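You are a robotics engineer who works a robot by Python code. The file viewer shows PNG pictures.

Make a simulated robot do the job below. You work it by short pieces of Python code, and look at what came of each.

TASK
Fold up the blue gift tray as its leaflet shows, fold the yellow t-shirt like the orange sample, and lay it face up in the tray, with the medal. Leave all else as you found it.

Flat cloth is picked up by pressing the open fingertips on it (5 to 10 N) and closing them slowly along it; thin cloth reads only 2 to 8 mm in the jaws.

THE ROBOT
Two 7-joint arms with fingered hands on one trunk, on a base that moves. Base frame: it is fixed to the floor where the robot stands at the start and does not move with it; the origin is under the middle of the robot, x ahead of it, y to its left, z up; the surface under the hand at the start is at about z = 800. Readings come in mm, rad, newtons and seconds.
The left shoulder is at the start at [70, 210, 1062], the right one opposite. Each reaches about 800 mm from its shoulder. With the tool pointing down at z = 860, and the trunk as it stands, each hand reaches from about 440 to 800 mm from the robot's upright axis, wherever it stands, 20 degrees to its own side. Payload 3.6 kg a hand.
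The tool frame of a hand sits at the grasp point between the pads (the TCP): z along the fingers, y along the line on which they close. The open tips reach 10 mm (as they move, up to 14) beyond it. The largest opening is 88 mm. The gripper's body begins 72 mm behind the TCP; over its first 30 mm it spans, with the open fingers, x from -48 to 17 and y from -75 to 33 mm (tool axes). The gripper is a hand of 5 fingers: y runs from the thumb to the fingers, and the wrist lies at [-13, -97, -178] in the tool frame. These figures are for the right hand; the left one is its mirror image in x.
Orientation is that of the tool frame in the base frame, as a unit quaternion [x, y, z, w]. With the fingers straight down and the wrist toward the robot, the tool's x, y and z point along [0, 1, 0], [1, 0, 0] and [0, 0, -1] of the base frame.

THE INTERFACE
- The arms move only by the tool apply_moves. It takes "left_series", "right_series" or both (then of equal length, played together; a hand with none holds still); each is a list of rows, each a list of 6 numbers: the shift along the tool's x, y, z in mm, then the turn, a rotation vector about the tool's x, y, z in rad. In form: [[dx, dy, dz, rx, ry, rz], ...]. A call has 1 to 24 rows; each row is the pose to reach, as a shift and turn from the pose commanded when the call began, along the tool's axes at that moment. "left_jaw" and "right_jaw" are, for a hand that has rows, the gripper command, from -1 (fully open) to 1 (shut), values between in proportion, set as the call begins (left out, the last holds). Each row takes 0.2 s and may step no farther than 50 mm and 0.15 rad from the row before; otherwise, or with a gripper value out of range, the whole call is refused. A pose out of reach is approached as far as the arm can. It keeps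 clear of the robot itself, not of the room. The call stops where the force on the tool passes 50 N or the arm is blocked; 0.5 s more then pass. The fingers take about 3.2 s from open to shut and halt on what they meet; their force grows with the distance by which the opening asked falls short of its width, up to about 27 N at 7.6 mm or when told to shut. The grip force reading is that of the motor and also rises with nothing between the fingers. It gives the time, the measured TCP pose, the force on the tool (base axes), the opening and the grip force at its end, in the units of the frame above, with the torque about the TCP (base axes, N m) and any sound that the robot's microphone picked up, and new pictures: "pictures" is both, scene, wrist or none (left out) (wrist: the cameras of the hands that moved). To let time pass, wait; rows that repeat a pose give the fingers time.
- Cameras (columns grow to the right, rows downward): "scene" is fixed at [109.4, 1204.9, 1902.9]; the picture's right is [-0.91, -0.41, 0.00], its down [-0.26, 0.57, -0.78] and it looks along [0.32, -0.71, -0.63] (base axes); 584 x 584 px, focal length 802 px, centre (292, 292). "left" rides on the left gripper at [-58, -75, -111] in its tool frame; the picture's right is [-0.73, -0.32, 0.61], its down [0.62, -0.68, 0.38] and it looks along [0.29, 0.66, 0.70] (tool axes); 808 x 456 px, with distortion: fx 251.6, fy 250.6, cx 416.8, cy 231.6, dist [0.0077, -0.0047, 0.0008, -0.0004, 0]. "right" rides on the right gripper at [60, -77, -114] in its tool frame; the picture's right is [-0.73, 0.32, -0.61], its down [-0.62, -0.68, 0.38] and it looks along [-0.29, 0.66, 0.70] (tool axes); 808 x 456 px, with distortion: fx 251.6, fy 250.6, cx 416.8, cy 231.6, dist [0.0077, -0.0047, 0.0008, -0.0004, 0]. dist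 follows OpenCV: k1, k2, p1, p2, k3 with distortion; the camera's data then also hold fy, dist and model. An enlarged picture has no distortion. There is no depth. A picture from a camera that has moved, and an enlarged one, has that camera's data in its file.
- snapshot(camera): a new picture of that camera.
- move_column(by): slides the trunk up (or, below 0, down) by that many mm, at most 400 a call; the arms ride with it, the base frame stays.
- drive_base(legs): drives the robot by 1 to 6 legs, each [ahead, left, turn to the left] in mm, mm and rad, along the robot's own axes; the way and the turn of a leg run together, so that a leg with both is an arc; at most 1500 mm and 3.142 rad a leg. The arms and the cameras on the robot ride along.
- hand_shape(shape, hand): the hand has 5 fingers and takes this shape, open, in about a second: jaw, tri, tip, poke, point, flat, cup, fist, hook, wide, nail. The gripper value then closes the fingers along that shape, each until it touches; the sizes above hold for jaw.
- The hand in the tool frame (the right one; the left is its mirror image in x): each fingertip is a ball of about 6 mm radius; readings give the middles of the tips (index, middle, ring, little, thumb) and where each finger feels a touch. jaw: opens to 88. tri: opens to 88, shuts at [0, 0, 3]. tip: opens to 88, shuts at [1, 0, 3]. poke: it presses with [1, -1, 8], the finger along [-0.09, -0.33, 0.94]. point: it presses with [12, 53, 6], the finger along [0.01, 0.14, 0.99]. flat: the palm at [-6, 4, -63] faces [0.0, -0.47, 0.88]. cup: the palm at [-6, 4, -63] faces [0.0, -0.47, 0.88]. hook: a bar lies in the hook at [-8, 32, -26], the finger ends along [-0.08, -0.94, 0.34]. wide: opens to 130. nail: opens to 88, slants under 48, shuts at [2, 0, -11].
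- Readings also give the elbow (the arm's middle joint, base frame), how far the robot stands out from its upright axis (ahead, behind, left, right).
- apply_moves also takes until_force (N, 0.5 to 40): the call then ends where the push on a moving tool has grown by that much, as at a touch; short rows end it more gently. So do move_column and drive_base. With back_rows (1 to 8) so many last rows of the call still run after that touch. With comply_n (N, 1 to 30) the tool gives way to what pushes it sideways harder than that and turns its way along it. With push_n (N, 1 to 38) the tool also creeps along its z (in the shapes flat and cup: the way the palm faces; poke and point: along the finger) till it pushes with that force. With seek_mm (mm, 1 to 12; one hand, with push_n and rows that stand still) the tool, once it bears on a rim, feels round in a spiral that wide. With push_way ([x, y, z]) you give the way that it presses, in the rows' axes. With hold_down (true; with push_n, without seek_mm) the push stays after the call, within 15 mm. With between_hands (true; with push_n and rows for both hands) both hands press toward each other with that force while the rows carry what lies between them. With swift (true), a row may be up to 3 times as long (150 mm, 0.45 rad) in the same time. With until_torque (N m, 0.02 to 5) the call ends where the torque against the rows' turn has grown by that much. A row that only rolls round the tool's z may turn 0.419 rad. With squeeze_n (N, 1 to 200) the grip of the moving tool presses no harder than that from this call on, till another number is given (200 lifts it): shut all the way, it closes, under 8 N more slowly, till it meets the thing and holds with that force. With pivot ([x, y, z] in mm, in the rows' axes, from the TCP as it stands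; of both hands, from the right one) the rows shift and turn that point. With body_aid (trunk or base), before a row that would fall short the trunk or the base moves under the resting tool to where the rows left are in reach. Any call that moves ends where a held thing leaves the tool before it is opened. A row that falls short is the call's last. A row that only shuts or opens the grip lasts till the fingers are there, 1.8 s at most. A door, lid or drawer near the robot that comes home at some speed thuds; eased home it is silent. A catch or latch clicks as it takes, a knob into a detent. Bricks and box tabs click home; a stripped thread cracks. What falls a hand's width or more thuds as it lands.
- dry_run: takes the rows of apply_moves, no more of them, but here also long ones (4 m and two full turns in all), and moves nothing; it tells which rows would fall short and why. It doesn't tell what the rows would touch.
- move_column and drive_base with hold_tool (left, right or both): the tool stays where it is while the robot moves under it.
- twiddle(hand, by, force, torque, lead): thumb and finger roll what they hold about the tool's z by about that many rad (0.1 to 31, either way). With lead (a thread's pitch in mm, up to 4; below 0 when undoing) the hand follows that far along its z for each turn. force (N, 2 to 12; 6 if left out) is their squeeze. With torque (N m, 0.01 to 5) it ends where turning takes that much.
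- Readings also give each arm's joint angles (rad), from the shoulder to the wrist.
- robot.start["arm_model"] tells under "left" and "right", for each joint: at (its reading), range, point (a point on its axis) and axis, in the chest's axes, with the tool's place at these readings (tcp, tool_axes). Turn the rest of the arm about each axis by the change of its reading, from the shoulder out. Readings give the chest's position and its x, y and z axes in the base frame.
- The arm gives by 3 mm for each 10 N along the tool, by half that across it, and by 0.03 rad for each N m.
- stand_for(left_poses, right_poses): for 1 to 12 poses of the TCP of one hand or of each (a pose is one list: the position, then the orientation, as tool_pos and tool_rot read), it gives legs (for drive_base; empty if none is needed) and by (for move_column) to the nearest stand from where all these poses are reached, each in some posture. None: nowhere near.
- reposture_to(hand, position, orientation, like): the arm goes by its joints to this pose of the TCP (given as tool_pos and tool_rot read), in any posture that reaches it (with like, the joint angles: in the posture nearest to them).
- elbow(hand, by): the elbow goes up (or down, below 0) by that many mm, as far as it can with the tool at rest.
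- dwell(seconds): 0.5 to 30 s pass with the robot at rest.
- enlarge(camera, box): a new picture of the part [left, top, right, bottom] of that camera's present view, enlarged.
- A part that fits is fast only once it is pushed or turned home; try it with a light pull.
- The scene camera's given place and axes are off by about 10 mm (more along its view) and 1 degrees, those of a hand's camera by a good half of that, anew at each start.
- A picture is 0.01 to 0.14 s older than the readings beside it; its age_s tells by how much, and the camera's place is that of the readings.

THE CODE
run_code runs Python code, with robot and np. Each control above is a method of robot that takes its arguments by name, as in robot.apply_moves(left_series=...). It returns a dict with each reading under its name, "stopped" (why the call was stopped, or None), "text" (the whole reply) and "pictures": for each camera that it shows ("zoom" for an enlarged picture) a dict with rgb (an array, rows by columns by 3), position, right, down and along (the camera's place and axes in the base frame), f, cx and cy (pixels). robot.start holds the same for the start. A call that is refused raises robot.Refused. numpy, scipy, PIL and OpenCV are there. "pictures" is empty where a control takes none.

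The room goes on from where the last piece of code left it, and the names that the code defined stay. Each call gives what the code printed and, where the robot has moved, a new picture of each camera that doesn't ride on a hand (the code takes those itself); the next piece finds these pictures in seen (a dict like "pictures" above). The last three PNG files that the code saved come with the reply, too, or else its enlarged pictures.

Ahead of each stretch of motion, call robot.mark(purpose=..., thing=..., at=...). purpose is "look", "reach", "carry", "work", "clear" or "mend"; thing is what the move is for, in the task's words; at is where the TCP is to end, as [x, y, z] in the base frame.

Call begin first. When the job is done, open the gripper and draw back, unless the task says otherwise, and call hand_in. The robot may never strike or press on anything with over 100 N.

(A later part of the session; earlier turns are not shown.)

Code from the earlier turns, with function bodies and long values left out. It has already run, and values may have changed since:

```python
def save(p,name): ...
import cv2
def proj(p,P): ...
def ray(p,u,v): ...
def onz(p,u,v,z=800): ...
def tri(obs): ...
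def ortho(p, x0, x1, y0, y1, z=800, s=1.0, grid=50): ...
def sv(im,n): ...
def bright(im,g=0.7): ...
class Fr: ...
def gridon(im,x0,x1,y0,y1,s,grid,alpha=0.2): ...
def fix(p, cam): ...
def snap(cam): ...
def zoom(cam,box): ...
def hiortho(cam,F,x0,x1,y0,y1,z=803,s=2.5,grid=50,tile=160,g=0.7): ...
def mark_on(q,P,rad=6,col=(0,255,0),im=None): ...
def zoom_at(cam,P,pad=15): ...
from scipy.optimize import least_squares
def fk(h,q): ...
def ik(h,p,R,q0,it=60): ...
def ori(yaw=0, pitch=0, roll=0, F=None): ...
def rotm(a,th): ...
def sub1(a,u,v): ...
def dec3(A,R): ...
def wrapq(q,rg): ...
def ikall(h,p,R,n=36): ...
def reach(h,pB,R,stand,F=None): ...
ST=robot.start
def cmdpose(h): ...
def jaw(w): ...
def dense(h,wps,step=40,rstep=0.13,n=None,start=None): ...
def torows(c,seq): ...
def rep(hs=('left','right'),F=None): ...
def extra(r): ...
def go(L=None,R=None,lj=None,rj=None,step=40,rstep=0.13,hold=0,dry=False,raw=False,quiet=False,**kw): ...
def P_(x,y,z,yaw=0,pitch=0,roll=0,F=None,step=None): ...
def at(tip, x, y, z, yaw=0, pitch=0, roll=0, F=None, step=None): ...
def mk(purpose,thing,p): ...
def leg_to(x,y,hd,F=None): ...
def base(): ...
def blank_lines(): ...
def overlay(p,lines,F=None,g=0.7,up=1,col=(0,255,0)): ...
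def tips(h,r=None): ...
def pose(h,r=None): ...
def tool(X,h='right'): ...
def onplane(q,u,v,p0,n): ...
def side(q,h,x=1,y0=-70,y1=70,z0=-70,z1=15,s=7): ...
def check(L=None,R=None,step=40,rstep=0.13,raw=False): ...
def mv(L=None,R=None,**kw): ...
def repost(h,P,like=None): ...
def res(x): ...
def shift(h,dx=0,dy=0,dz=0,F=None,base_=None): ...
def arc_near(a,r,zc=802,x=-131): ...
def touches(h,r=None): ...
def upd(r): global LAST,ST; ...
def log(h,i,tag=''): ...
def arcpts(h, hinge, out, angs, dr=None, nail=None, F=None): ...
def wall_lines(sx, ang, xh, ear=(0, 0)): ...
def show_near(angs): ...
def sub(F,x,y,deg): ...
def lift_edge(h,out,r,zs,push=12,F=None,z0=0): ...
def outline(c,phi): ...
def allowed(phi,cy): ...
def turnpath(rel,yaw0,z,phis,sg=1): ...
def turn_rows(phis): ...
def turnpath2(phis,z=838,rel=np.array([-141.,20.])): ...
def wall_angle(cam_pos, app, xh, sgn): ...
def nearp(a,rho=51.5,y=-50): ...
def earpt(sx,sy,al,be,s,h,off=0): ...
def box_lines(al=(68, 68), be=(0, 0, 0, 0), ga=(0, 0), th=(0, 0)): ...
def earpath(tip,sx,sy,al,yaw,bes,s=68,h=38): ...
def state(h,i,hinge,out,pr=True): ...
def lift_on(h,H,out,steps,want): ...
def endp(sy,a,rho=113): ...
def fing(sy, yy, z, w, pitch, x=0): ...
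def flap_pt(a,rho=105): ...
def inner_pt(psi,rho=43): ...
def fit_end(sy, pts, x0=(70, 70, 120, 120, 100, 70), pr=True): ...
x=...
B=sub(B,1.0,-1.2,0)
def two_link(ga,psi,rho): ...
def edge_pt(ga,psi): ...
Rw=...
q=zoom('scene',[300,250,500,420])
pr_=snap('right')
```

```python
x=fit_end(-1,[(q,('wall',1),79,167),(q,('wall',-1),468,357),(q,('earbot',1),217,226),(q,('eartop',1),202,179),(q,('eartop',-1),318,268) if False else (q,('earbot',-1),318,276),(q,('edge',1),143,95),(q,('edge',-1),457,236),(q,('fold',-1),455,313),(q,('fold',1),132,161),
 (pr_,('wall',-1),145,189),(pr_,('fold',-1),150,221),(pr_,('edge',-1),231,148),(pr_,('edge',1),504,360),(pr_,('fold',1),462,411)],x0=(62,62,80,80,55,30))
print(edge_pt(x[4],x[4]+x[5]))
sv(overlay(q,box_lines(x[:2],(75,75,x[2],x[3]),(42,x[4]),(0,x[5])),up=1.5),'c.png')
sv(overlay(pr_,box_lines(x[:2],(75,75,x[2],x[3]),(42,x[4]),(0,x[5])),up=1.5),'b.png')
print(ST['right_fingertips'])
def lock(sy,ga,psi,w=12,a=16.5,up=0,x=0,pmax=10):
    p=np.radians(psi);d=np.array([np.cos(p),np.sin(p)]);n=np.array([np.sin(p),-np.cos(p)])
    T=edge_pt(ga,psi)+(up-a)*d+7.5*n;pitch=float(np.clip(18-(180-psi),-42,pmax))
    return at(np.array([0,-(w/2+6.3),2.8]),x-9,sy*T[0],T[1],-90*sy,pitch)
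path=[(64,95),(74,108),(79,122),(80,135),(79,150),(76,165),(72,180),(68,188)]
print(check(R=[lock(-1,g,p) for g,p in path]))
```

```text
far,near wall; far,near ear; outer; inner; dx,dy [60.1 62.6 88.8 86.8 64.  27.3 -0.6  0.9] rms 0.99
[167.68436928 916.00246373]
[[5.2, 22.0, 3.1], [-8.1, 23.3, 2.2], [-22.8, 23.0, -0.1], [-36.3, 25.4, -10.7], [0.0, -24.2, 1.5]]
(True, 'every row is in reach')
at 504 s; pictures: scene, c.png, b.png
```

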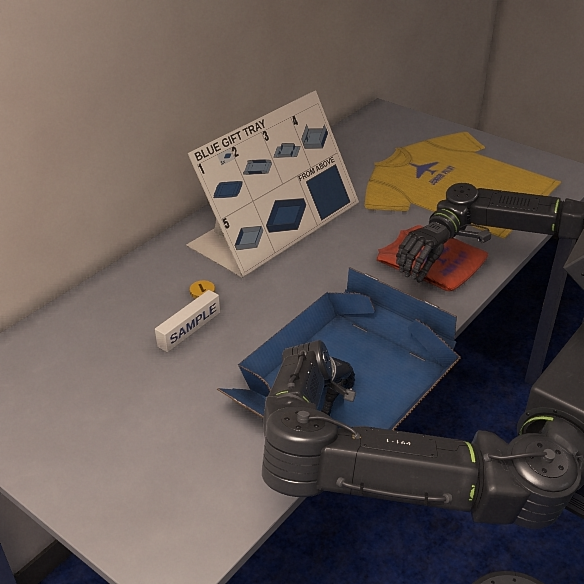

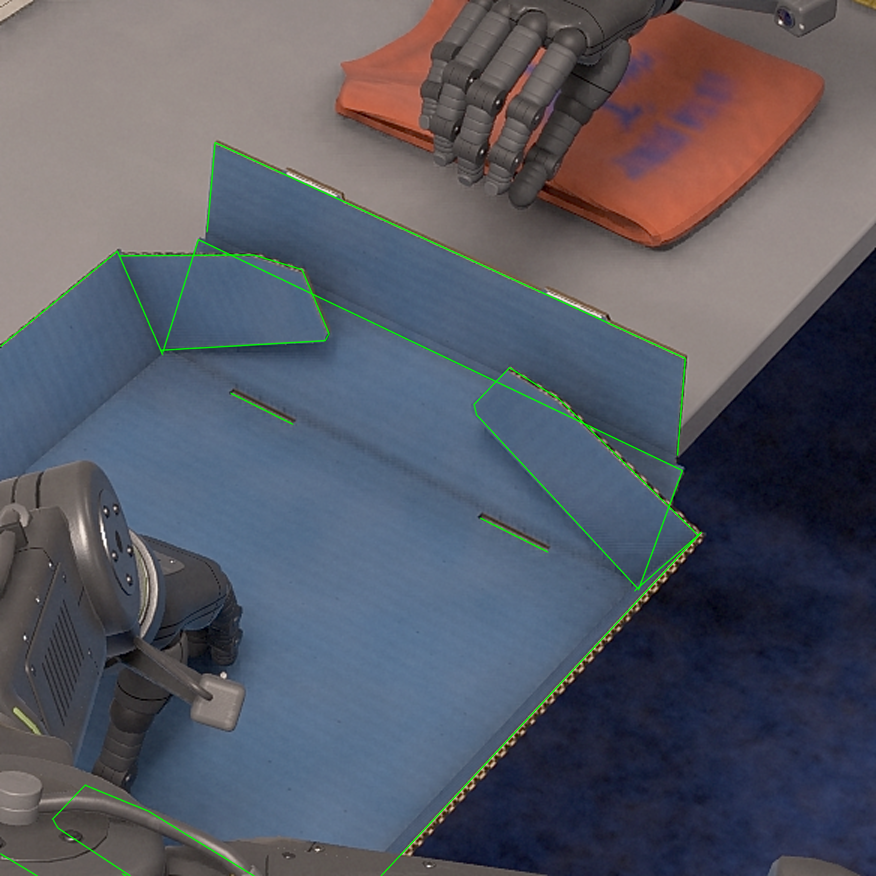

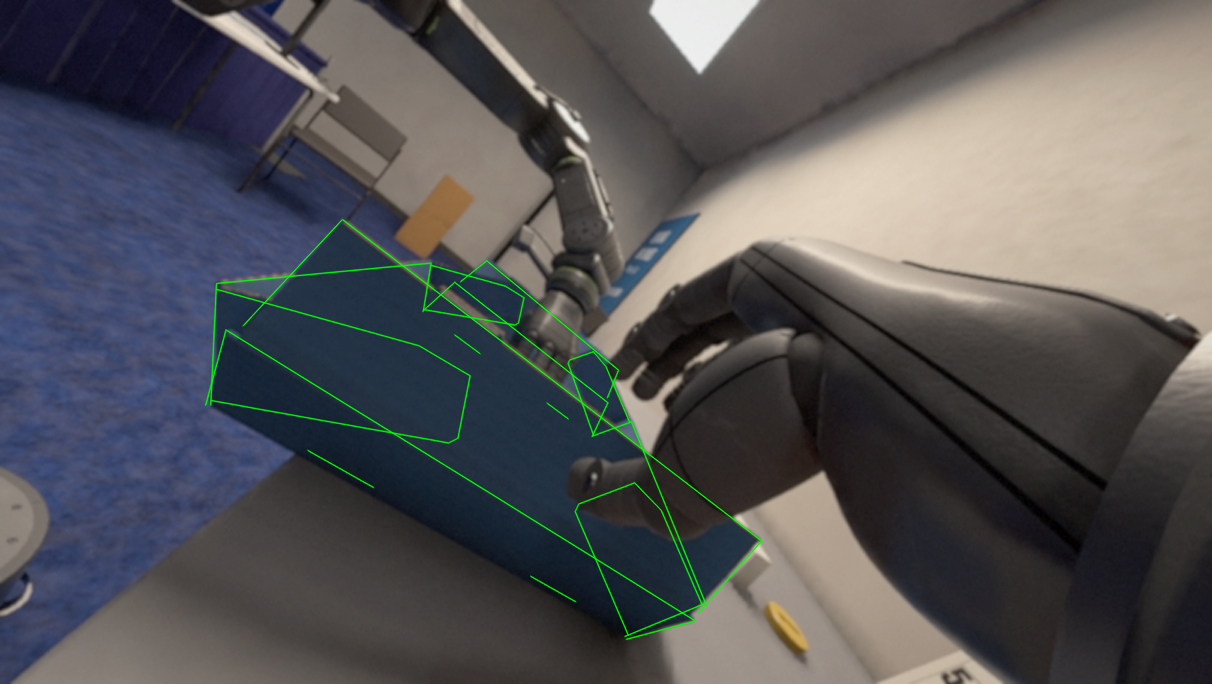

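```python
import inspect
rep()
z=zoom('scene',[250,200,550,500]); sv(z['rgb'],'a.png')
l=snap('left'); sv(l['rgb'],'b.png')
r=snap('right'); sv(r['rgb'],'c.png')
```

```text
L tcp [-21.4  64.6 810.5] y [ 0.17 -0.98  0.03] z [ 0.01 -0.03 -1.  ] F [-2.   4.7 26. ] w 75.5 g 0.0 q [ 1.72  0.67 -2.02  1.76  2.   -0.58 -0.59]
R tcp [  -8.3 -209.7  931.2] y [-0.    0.75  0.67] z [-0.    0.67 -0.75] F [ 0.3 -2.2 -3. ] w 32.6 g 0.0 q [ 1.32  1.08 -1.41  1.38  2.86 -1.27 -1.6 ]
at 508 s; pictures: a.png, b.png, c.png
```

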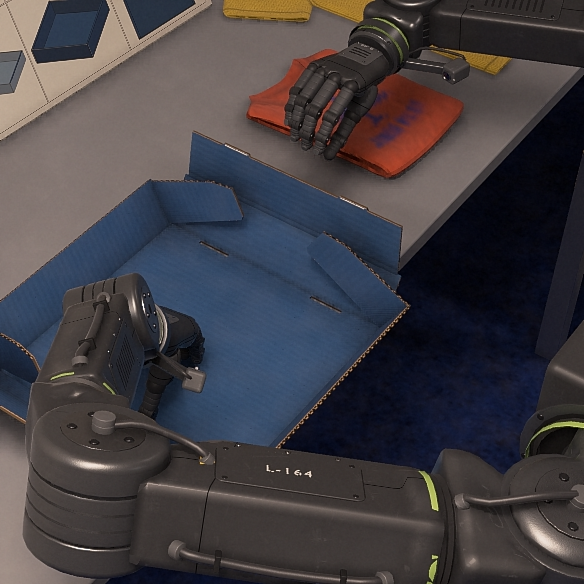

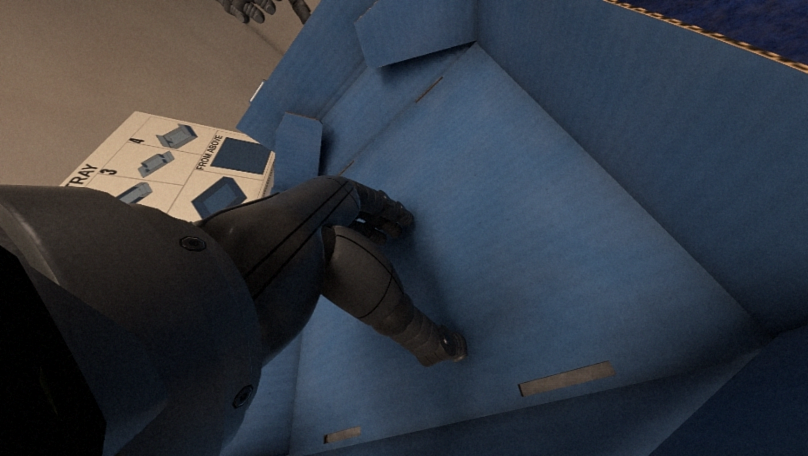

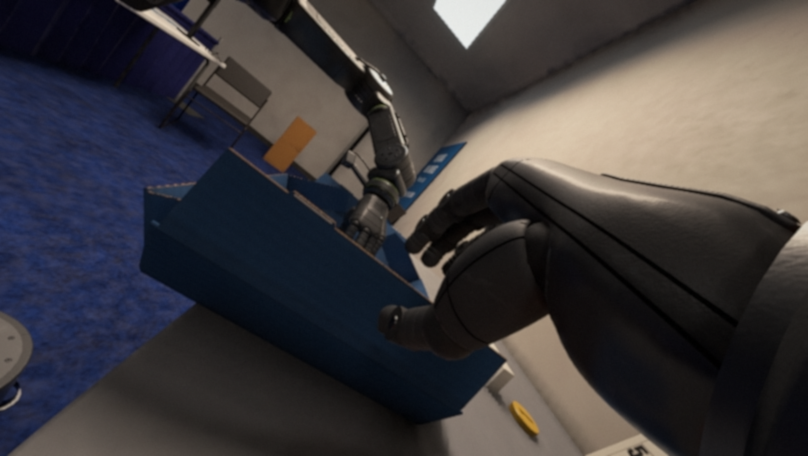

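```python
p0=lock(-1,64,91,w=32,up=2)
path=[lock(-1,g,p) for g,p in [(64,95),(74,108),(79,122),(80,135),(79,150)]]
mk('work','right end wall of the blue gift tray',path[-1])
mv(R=[p0],step=20,quiet=True); log('right',4,'straddle')
go(R=[lock(-1,64,92,w=22),lock(-1,64,93,w=14),lock(-1,64,95)],raw=True,rj=jaw(12),quiet=True); log('right',4,'closed')
for g,p in [(74,108),(79,122),(80,135),(79,150)]:
    r=go(R=[lock(-1,g,p)],step=8,quiet=True); log('right',4,str((g,p)))
    if r['stopped'] or np.linalg.norm(ST['right_ft_force'])>22: break
rep()
z=zoom('scene',[300,250,500,420]); sv(overlay(z,box_lines(al=(70,70),be=(70,70,100,100),ga=(42,79),th=(0,71))),'a.png')
l=snap('left'); sv(bright(l['rgb'],0.7),'b.png')
r=snap('right'); sv(bright(r['rgb'],0.7),'c.png')
```

```text
straddle tip [  -9.2 -177.5  900.6] tool [0.0, -24.2, 1.5] F [ 0.9 -1.9 -3. ] other F [-1.5  4.7 25.6] [] None
closed tip [  -9.3 -167.3  915.8] tool [0.5, 1.8, -2.6] F [-0.7 -3.1  3. ] other F [-0.4  5.4 25.5] ['right_touch: [[3.9, 8.3, 2.1], [-8.7, 7.9, 2.3], [-23.2, 7.9, 2.1], -, [-3.2, 0.9, 3.5]]'] None
(74, 108) tip [  -8.7 -151.   906.5] tool [-0.1, -8.4, 1.6] F [ 0.7 -2.8 -0.1] other F [-0.5  4.1 25.7] ['right_touch: [[4.7, 7.1, 0.7], [-9.7, 6.9, 1.1], [-22.4, 6.3, 1.6], -, [-0.8, -8.7, 8.5]]'] None
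(79, 122) tip [  -8.1 -137.4  903.9] tool [-1.1, -11.4, 1.9] F [ 1.2 -2.9  0.4] other F [-0.4  4.8 26.8] ['right_touch: [[4.9, 8.1, 2.5], [-10.2, 7.2, 3.3], [-22.9, 6.9, 3.2], -, [1.8, -11.5, 9.0]]'] None
(80, 135) tip [  -8.2 -127.3  900.3] tool [-0.2, -11.0, 2.6] F [-1.2 -1.4  2.3] other F [-0.4  3.9 26.2] ['right_touch: [[5.1, 8.0, 1.7], [-10.5, 8.2, 1.9], [-22.5, 8.1, 1.8], -, [-0.7, -11.0, 8.8]]'] None
(79, 150) tip [  -9.1 -118.6  894.7] tool [-0.1, -10.5, 1.8] F [ 1.1 -0.1  7. ] other F [-0.3  3.5 26.5] ['right_touch: [[4.9, 9.3, -0.1], [-10.1, 9.2, 1.6], [-23.0, 8.8, 1.2], -, [0.4, -11.5, 9.5]]'] None
L tcp [-21.4  64.8 810.4] y [ 0.17 -0.98  0.03] z [ 0.01 -0.03 -1.  ] F [-0.3  3.5 26.5] w 75.5 g 0.1 q [ 1.72  0.66 -2.02  1.75  2.   -0.58 -0.59]
R tcp [  -9.2 -108.6  898.6] y [0.   0.98 0.2 ] z [ 0.    0.2  -0.98] F [ 1.1 -0.1  7. ] w 11.9 g 0.8 q [ 1.36  0.87 -1.31  1.64  2.1  -1.12 -0.95]
at 519 s; pictures: scene, a.png, b.png, c.png
```

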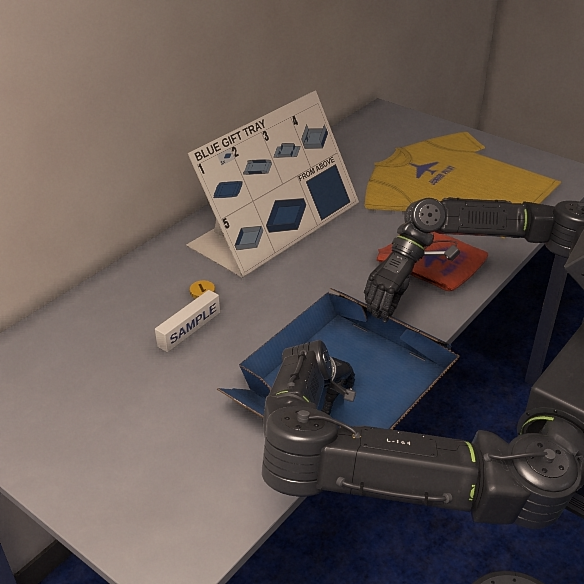

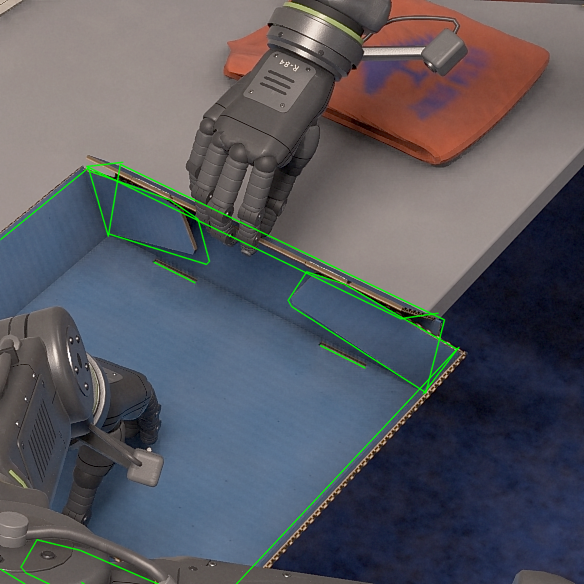

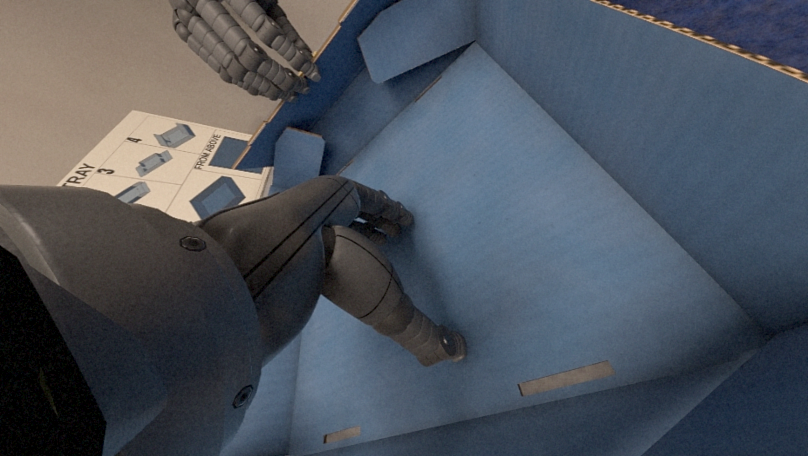

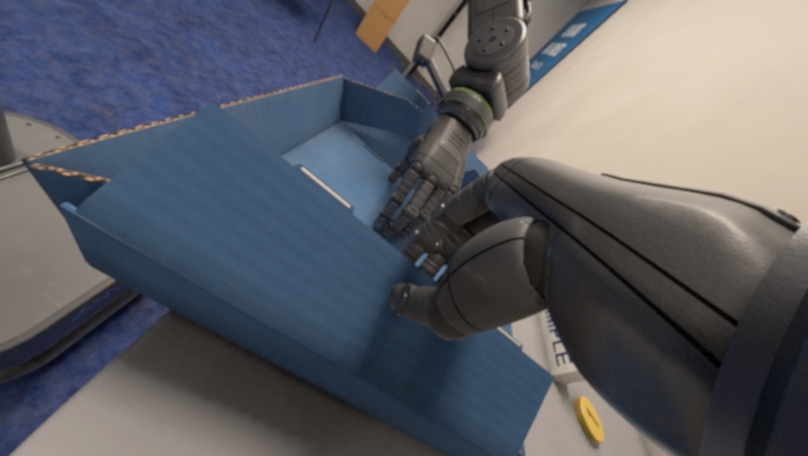

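```python
for g,p in [(76,165),(72,180),(68,188)]:
    r=go(R=[lock(-1,g,p)],step=8,quiet=True); log('right',4,str((g,p)))
    if r['stopped'] or np.linalg.norm(ST['right_ft_force'])>22: break
rep()
z=zoom('scene',[300,250,500,420]); sv(overlay(z,box_lines(al=(66,66),be=(70,70,95,95),ga=(42,68),th=(0,120))),'a.png')
l=snap('left'); sv(bright(l['rgb'],0.7),'b.png')
r=snap('right'); sv(overlay(r,box_lines(al=(66,66),be=(70,70,95,95),ga=(42,68),th=(0,120))),'c.png')
```

```text
(76, 165) tip [  -8.2 -115.7  884.6] tool [-1.3, -11.1, 2.2] F [0.9 2.3 8.7] other F [-0.1  2.2 26.7] ['right_touch: [[5.2, 9.2, 0.8], [-9.0, 8.9, 0.8], [-23.4, 9.8, 1.2], -, [0.1, -12.2, 9.0]]'] None
(72, 180) tip [  -8.2 -116.9  874.6] tool [-0.2, -12.5, 1.8] F [-0.4  2.3  9.8] other F [-0.1  2.6 25.2] ['right_touch: [[5.1, 8.7, 3.7], [-9.9, 8.1, 4.6], [-23.2, 6.5, 2.1], -, [2.9, -15.4, 10.2]]'] None
(68, 188) tip [  -8.6 -118.7  867.6] tool [-0.5, -12.0, 2.7] F [ 1.   3.1 13.4] other F [ 0.6  2.8 25.8] ['right_touch: [[6.3, 7.7, 5.0], [-9.6, 8.4, 4.8], -, -, [3.0, -15.0, 9.5]]'] None
L tcp [-21.2  65.1 810.6] y [ 0.18 -0.98  0.03] z [ 0.01 -0.02 -1.  ] F [ 0.6  2.8 25.8] w 75.5 g 0.0 q [ 1.72  0.66 -2.02  1.75  2.   -0.58 -0.58]
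R tcp [  -9.2 -106.5  868.2] y [-0.    0.98 -0.17] z [ 0.   -0.17 -0.98] F [ 1.   3.1 13.4] w 10.5 g 0.9 q [ 1.52  0.73 -1.52  1.64  1.84 -1.23 -0.72]
at 528 s; pictures: scene, a.png, b.png, c.png
```

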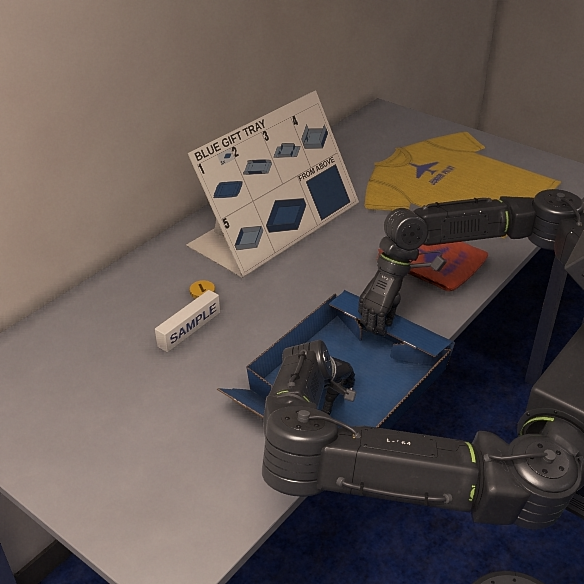

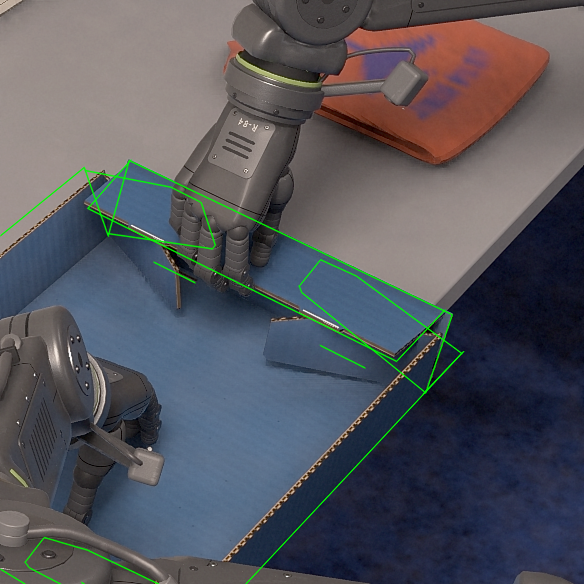

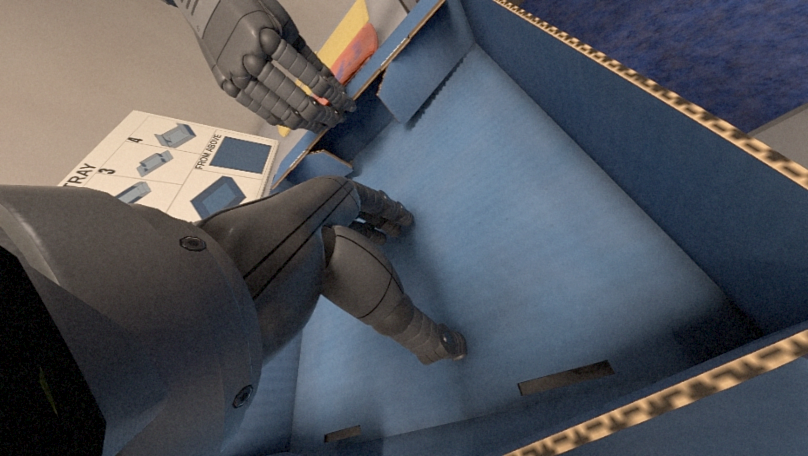

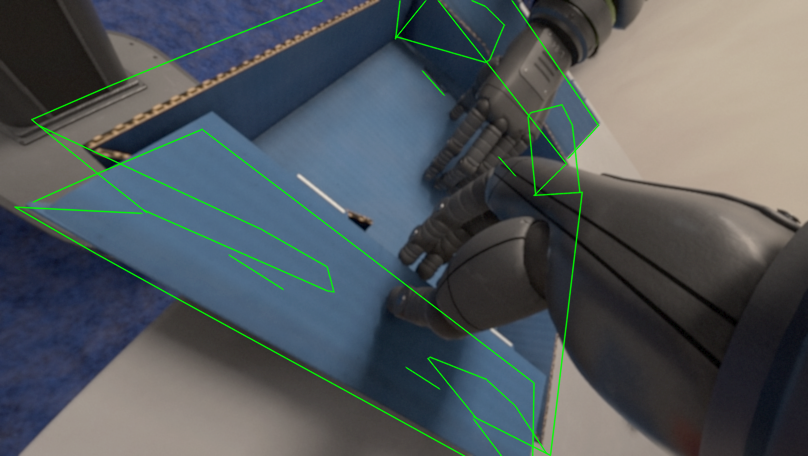

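```python
path=[P_(-9,-118,895,90,0),P_(-9,-140,927,90,-8),P_(-9,-180,924,90,-12)]
mk('reach','right end wall of the blue gift tray',path[-1])
mv(R=path,rj=jaw(56),step=12)
z=zoom('scene',[300,250,500,420]); sv(overlay(z,box_lines(al=(61,63),be=(70,70,88,88),ga=(42,64),th=(0,60))),'a.png')
l=snap('left'); sv(overlay(l,box_lines(al=(61,63),be=(70,70,88,88),ga=(42,64),th=(0,60))),'b.png')
r=snap('right'); sv(overlay(r,box_lines(al=(61,63),be=(70,70,88,88),ga=(42,64),th=(0,60))),'c.png')
```

```text
> left_touch: [-, [6.3, 51.9, 9.7], -, -, [-3.8, -53.2, 6.1]]
  > right joints allow a turn about the tool's z of: [3.316, -0.349]
R tcp [  -8.8 -181.8  921.4] y [-0.    0.98  0.22] z [-0.    0.22 -0.98] F [ 0.5 -0.1 -1.7] w 55.8 g 0.0 q [ 1.38  0.99 -1.28  1.57  2.22 -1.26 -1.09]
at 534 s; pictures: scene, a.png, b.png, c.png
```

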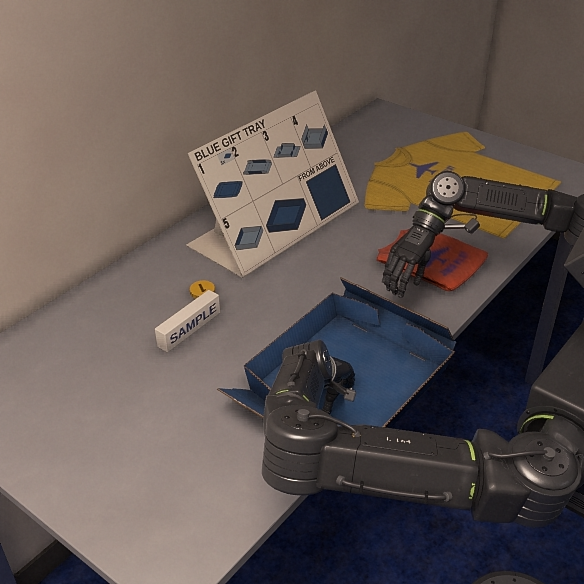

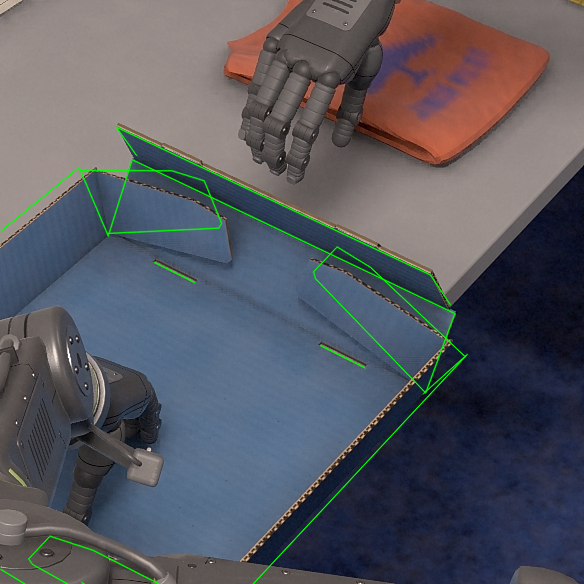

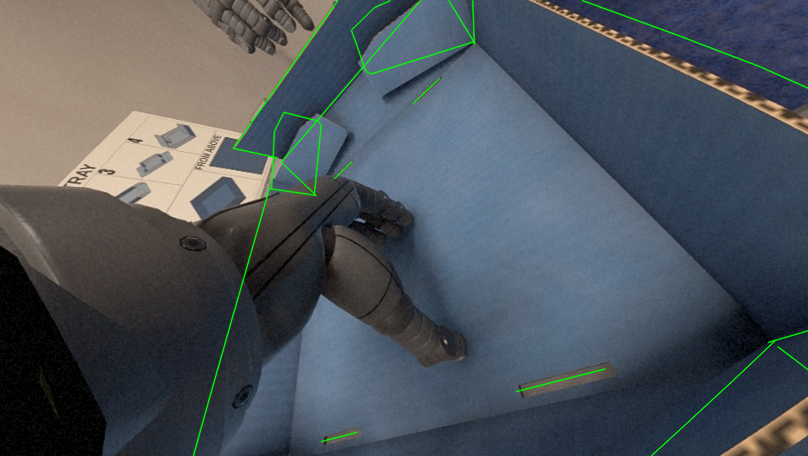

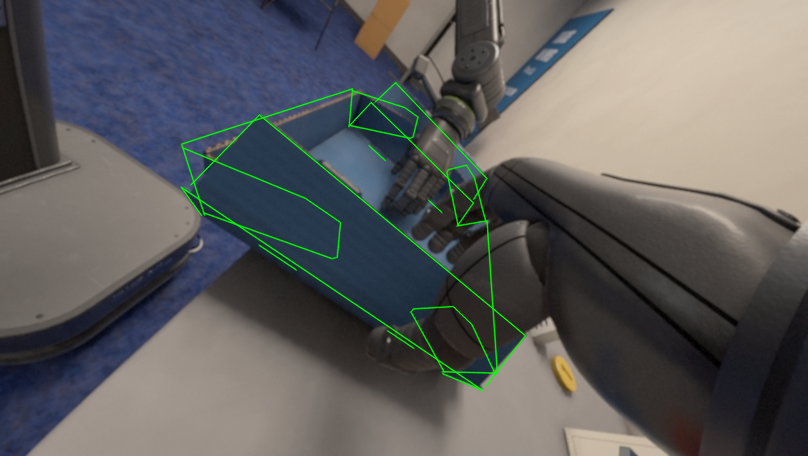

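```python
def pinch_pose(sy,fy,fz,ty,pitch,x=0):
    # middle fingertip at (fy,fz), thumb tip at distance ty from the middle; returns pose and opening
    w=(ty-fy)/np.cos(np.radians(pitch))-12.5
    return fing(sy,fy,fz,w,pitch,x),w
path=[fing(-1,*two_link(g,p,43),56,-12) for g,p in [(64,122),(75,145),(83,163),(87,177),(88,190)]]
mk('work','right end wall of the blue gift tray',P_(-9,-139,830,90,0))
ok,t=check(R=path);print(ok)
go(R=path[:3],step=9,quiet=True);log('right',1,'163')
go(R=path[3:],step=7,quiet=True);log('right',1,'190')
z=zoom('scene',[300,250,500,420]); sv(overlay(z,box_lines(al=(88,88),be=(70,70,100,100),ga=(42,88),th=(0,102))),'a.png')
l=snap('left'); sv(bright(l['rgb'],.7),'b.png')
r=snap('right'); sv(overlay(r,box_lines(al=(88,88),be=(70,70,100,100),ga=(42,88),th=(0,102))),'c.png')
```

```text
True
163 tip [   0.4 -108.   881.9] tool [-9.4, 34.3, 3.9] F [ 1.1 -1.9  1.6] other F [-1.3  4.  25.9] ['right_touch: [[8.1, 37.4, 9.9], [-8.2, 34.8, 10.3], -, -, -]'] None
190 tip [   0.6 -101.9  866.6] tool [-9.1, 31.5, 1.6] F [-0.1 -3.3  7.6] other F [-0.5  4.4 26.1] ['right_touch: [-, [-8.4, 32.1, 9.4], -, -, -]'] None
at 542 s; pictures: scene, a.png, b.png, c.png
```

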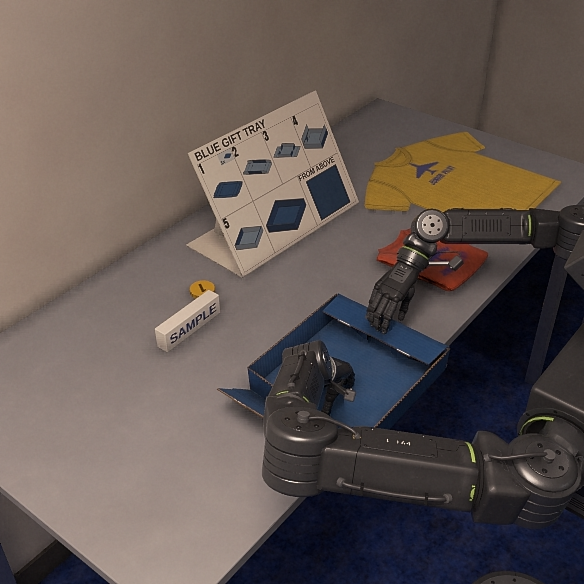

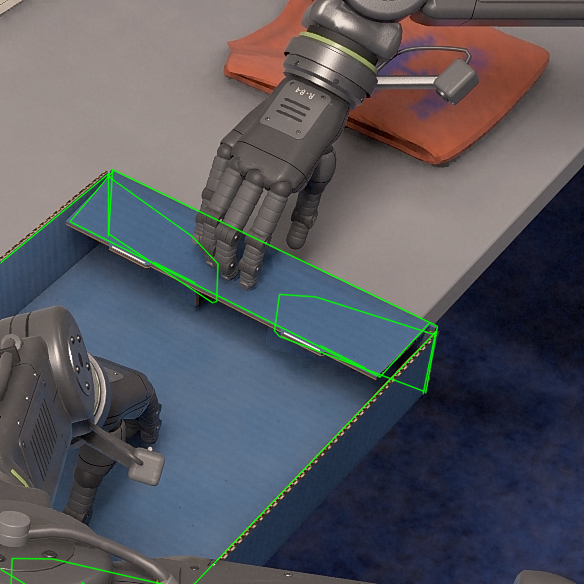

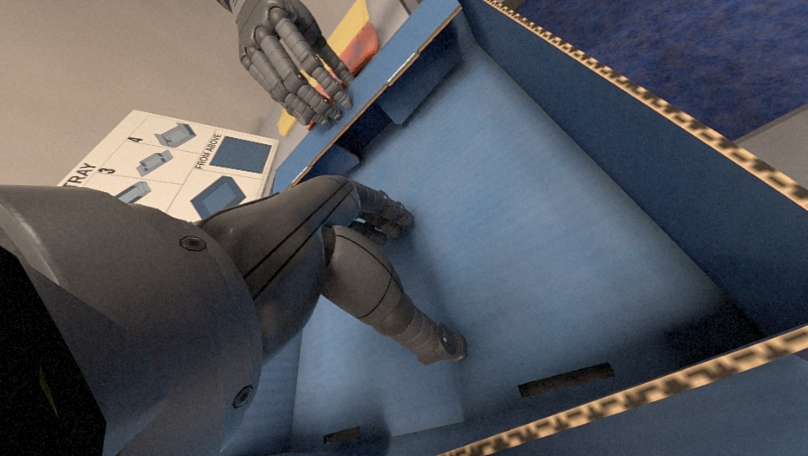

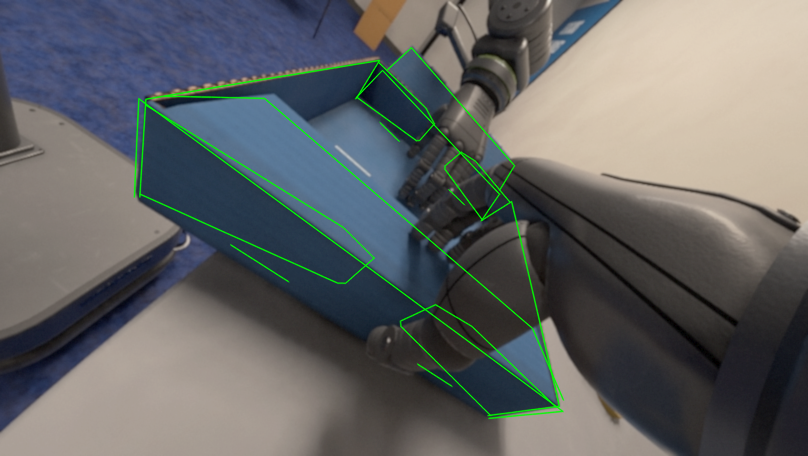

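```python
st=[(100,853,-8),(104,845,-5),(110,839,-3),(118,833,-1)]
for fy,fz,pt in st:
    p,w=pinch_pose(-1,fy,fz,149.5,pt)
    r=go(R=[p],rj=jaw(w),step=5,quiet=True);print(round(w,1),ST['right_grip_width'],ST['right_grip_force']);log('right',1,str(fy));extra(r)
    if r['stopped'] or np.linalg.norm(ST['right_ft_force'])>22: break
z=zoom('scene',[300,250,500,420]); sv(overlay(z,box_lines(al=(90,90),be=(70,70,92,92),ga=(42,90),th=(0,160))),'a.png')
l=snap('left'); sv(bright(l['rgb'],.7),'b.png')
r=snap('right'); sv(bright(r['rgb'],.7),'c.png')
```

```text
37.5 36.4 0.2
100 tip [  0.2 -99.7 853.2] tool [-9.0, 25.2, 3.1] F [ 0.6 -1.3  4.9] other F [-0.2  4.4 25.7] ['right_touch: [[7.2, 24.6, 10.3], [-7.4, 24.9, 9.5], -, -, [-0.1, -18.1, 3.1]]'] None
  > left_touch: [-, [7.5, 52.3, 8.8], -, -, [-4.4, -52.5, 6.0]]
  > right_touch: [[7.2, 24.6, 10.3], [-7.4, 24.9, 9.5], -, -, [-0.1, -18.1, 3.1]]
  > right joints allow a turn about the tool's z of: [3.491, -0.873]
33.2 33.7 5.0
104 tip [  -0.2 -101.1  849.3] tool [-8.9, 24.7, 3.1] F [ 0.   0.3 11.2] other F [-0.1  2.3 24.8] ['right_touch: [[8.5, 23.6, 9.0], [-7.8, 23.9, 9.8], [-26.6, 18.3, 6.9], -, [0.0, -17.6, 2.3]]'] None
  > left_touch: [-, [8.0, 52.8, 9.5], -, -, [-3.2, -53.3, 6.2]]
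  > right_touch: [[8.5, 23.6, 9.0], [-7.8, 23.9, 9.8], [-26.6, 18.3, 6.9], -, [0.0, -17.6, 2.3]]
  > right joints allow a turn about the tool's z of: [3.491, -0.873]
27.1 35.0 5.3
110 tip [  -0.2 -101.1  848.2] tool [-9.1, 26.0, 2.7] F [ 1.   5.  21.9] other F [ 0.9  2.8 25.8] ['right_touch: [[7.3, 24.3, 8.8], [-7.6, 23.9, 10.0], [-27.3, 19.1, 6.1], -, [0.7, -17.2, 1.5]]'] None
  > left_touch: [-, [7.1, 53.9, 9.8], -, -, [-2.8, -52.7, 5.7]]
  > right_touch: [[7.3, 24.3, 8.8], [-7.6, 23.9, 10.0], [-27.3, 19.1, 6.1], -, [0.7, -17.2, 1.5]]
  > right joints allow a turn about the tool's z of: [3.316, -0.873]
at 550 s; pictures: scene, a.png, b.png, c.png
```

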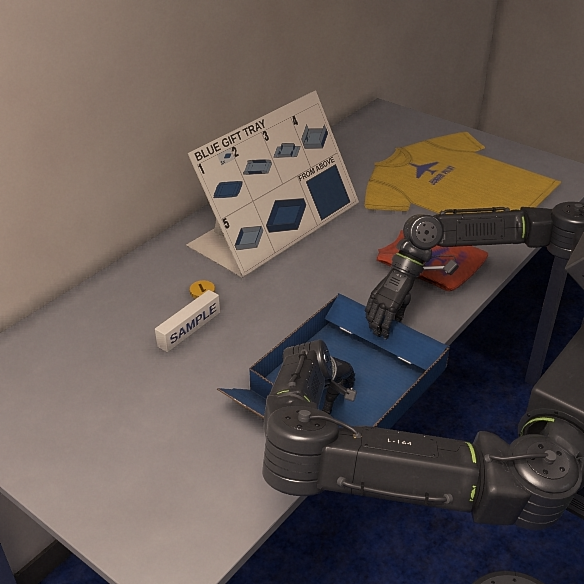

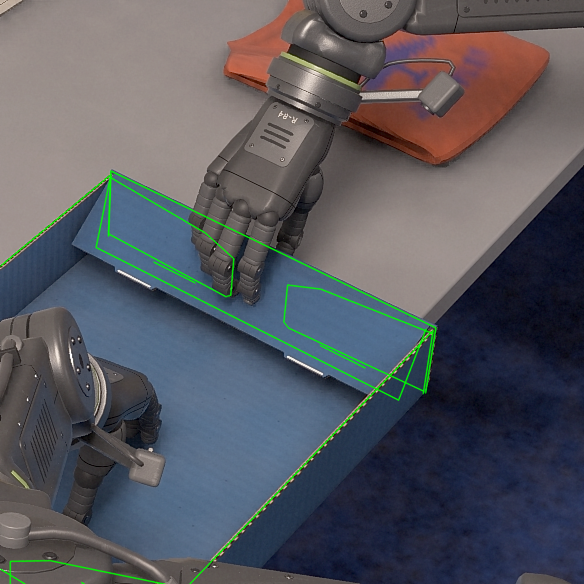

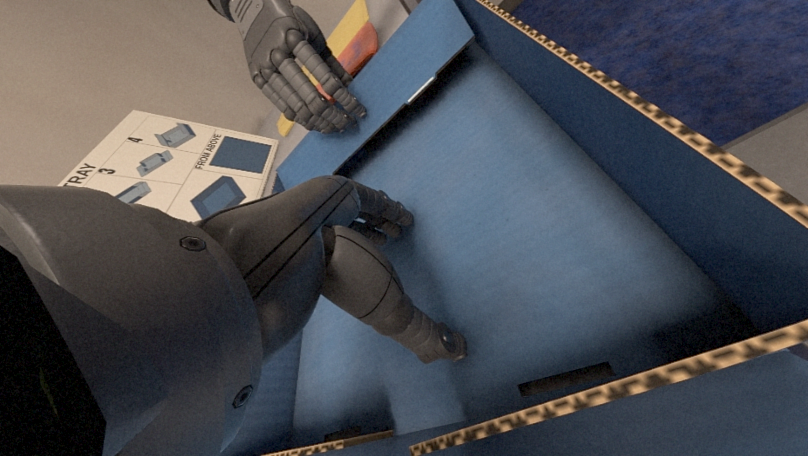

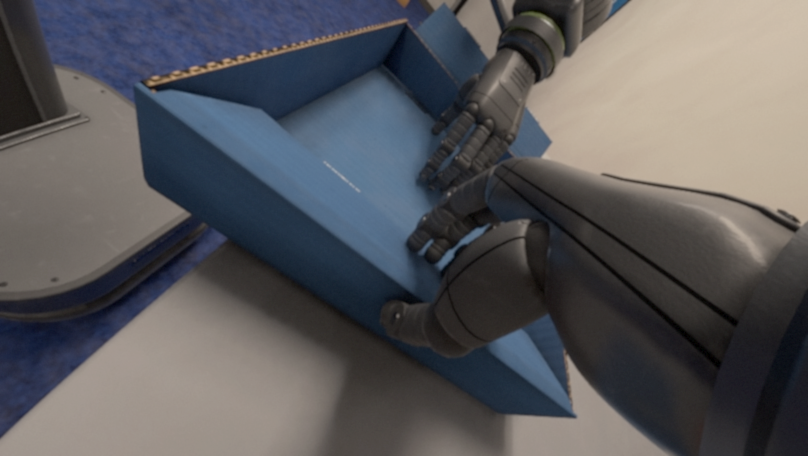

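```python
zl=zoom('left',[280,0,500,200]); sv(bright(zl['rgb'],.45),'a.png')
sv(overlay(zl,box_lines(al=(91,91),be=(70,70,105,105),ga=(42,90),th=(0,122)),g=.45),'b.png')
z=zoom('scene',[310,270,470,400]); sv(bright(z['rgb'],.55),'c.png')
rep()
```

```text
L tcp [-21.8  65.6 810.6] y [ 0.18 -0.98  0.03] z [ 0.01 -0.03 -1.  ] F [ 0.9  2.8 25.8] w 75.5 g 0.1 q [ 1.72  0.66 -2.02  1.75  2.   -0.58 -0.58]
R tcp [  -9.4 -127.2  849.2] y [0.   1.   0.06] z [ 0.01  0.06 -1.  ] F [ 1.   5.  21.9] w 35.0 g 5.3 q [ 1.37  0.87 -1.43  1.63  2.   -1.1  -0.96]
at 553 s; pictures: a.png, b.png, c.png
```

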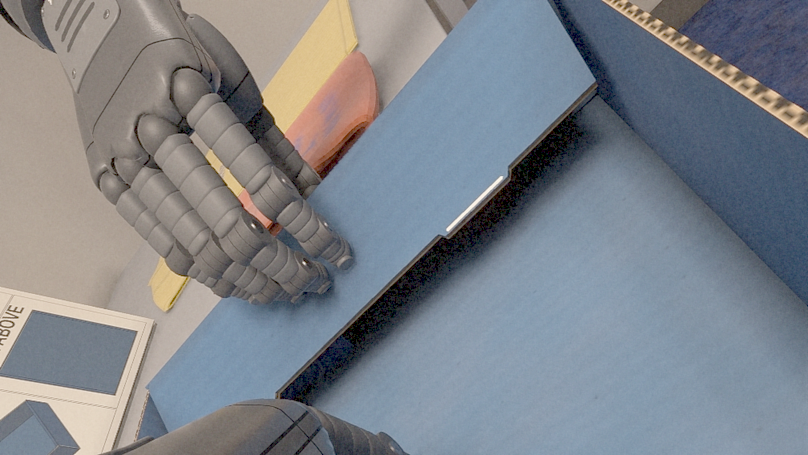

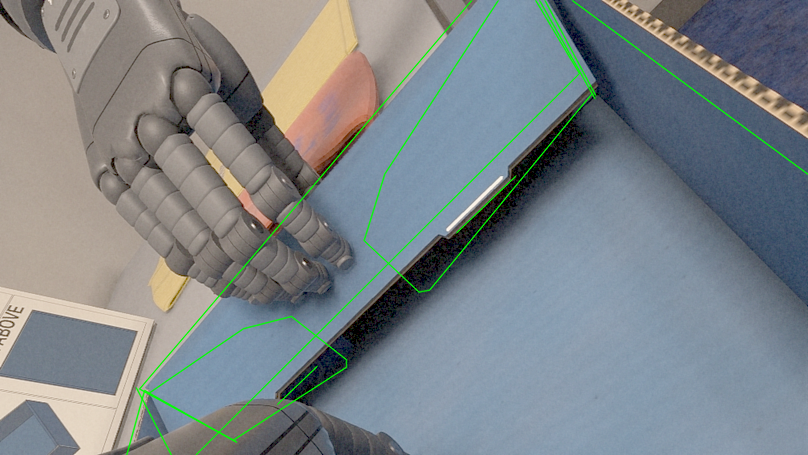

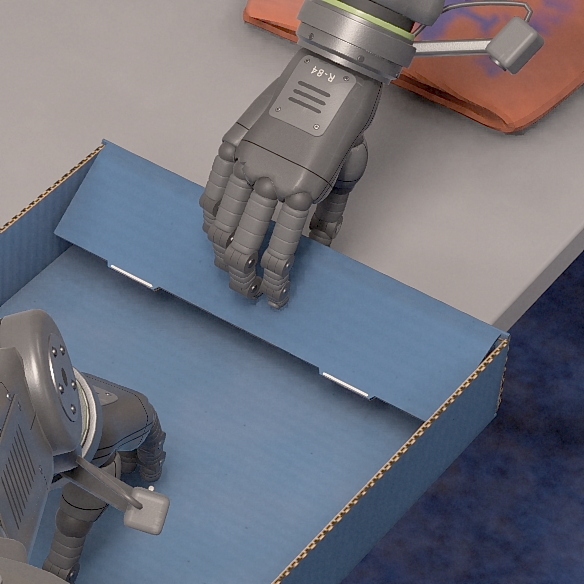

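```python
zl=zoom('left',[330,40,470,190])
im=cv2.GaussianBlur(zl['rgb'].astype(np.float32),(0,0),3)
sv(np.clip((im/ 25.)**0.6*255,0,255),'a.png')
r=snap('right'); L=box_lines(al=(91,91),be=(70,70,100,100),ga=(42,91),th=(0,120))
sv(overlay(r,L,up=2)[:900,200:1300],'b.png')
sv(overlay(z,L,g=.55,up=2),'c.png')
print(np.array(ST['right_ft_torque'])@B.R, B.l(tips('right')).round(1))
```

```text
Traceback (most recent call last):
  File "code81", line 7, in <module>
    print(np.array(ST['right_ft_torque'])@B.R, B.l(tips('right')).round(1))
                   ~~^^^^^^^^^^^^^^^^^^^
KeyError: 'right_ft_torque'
at 556 s; pictures: a.png, b.png, c.png
```

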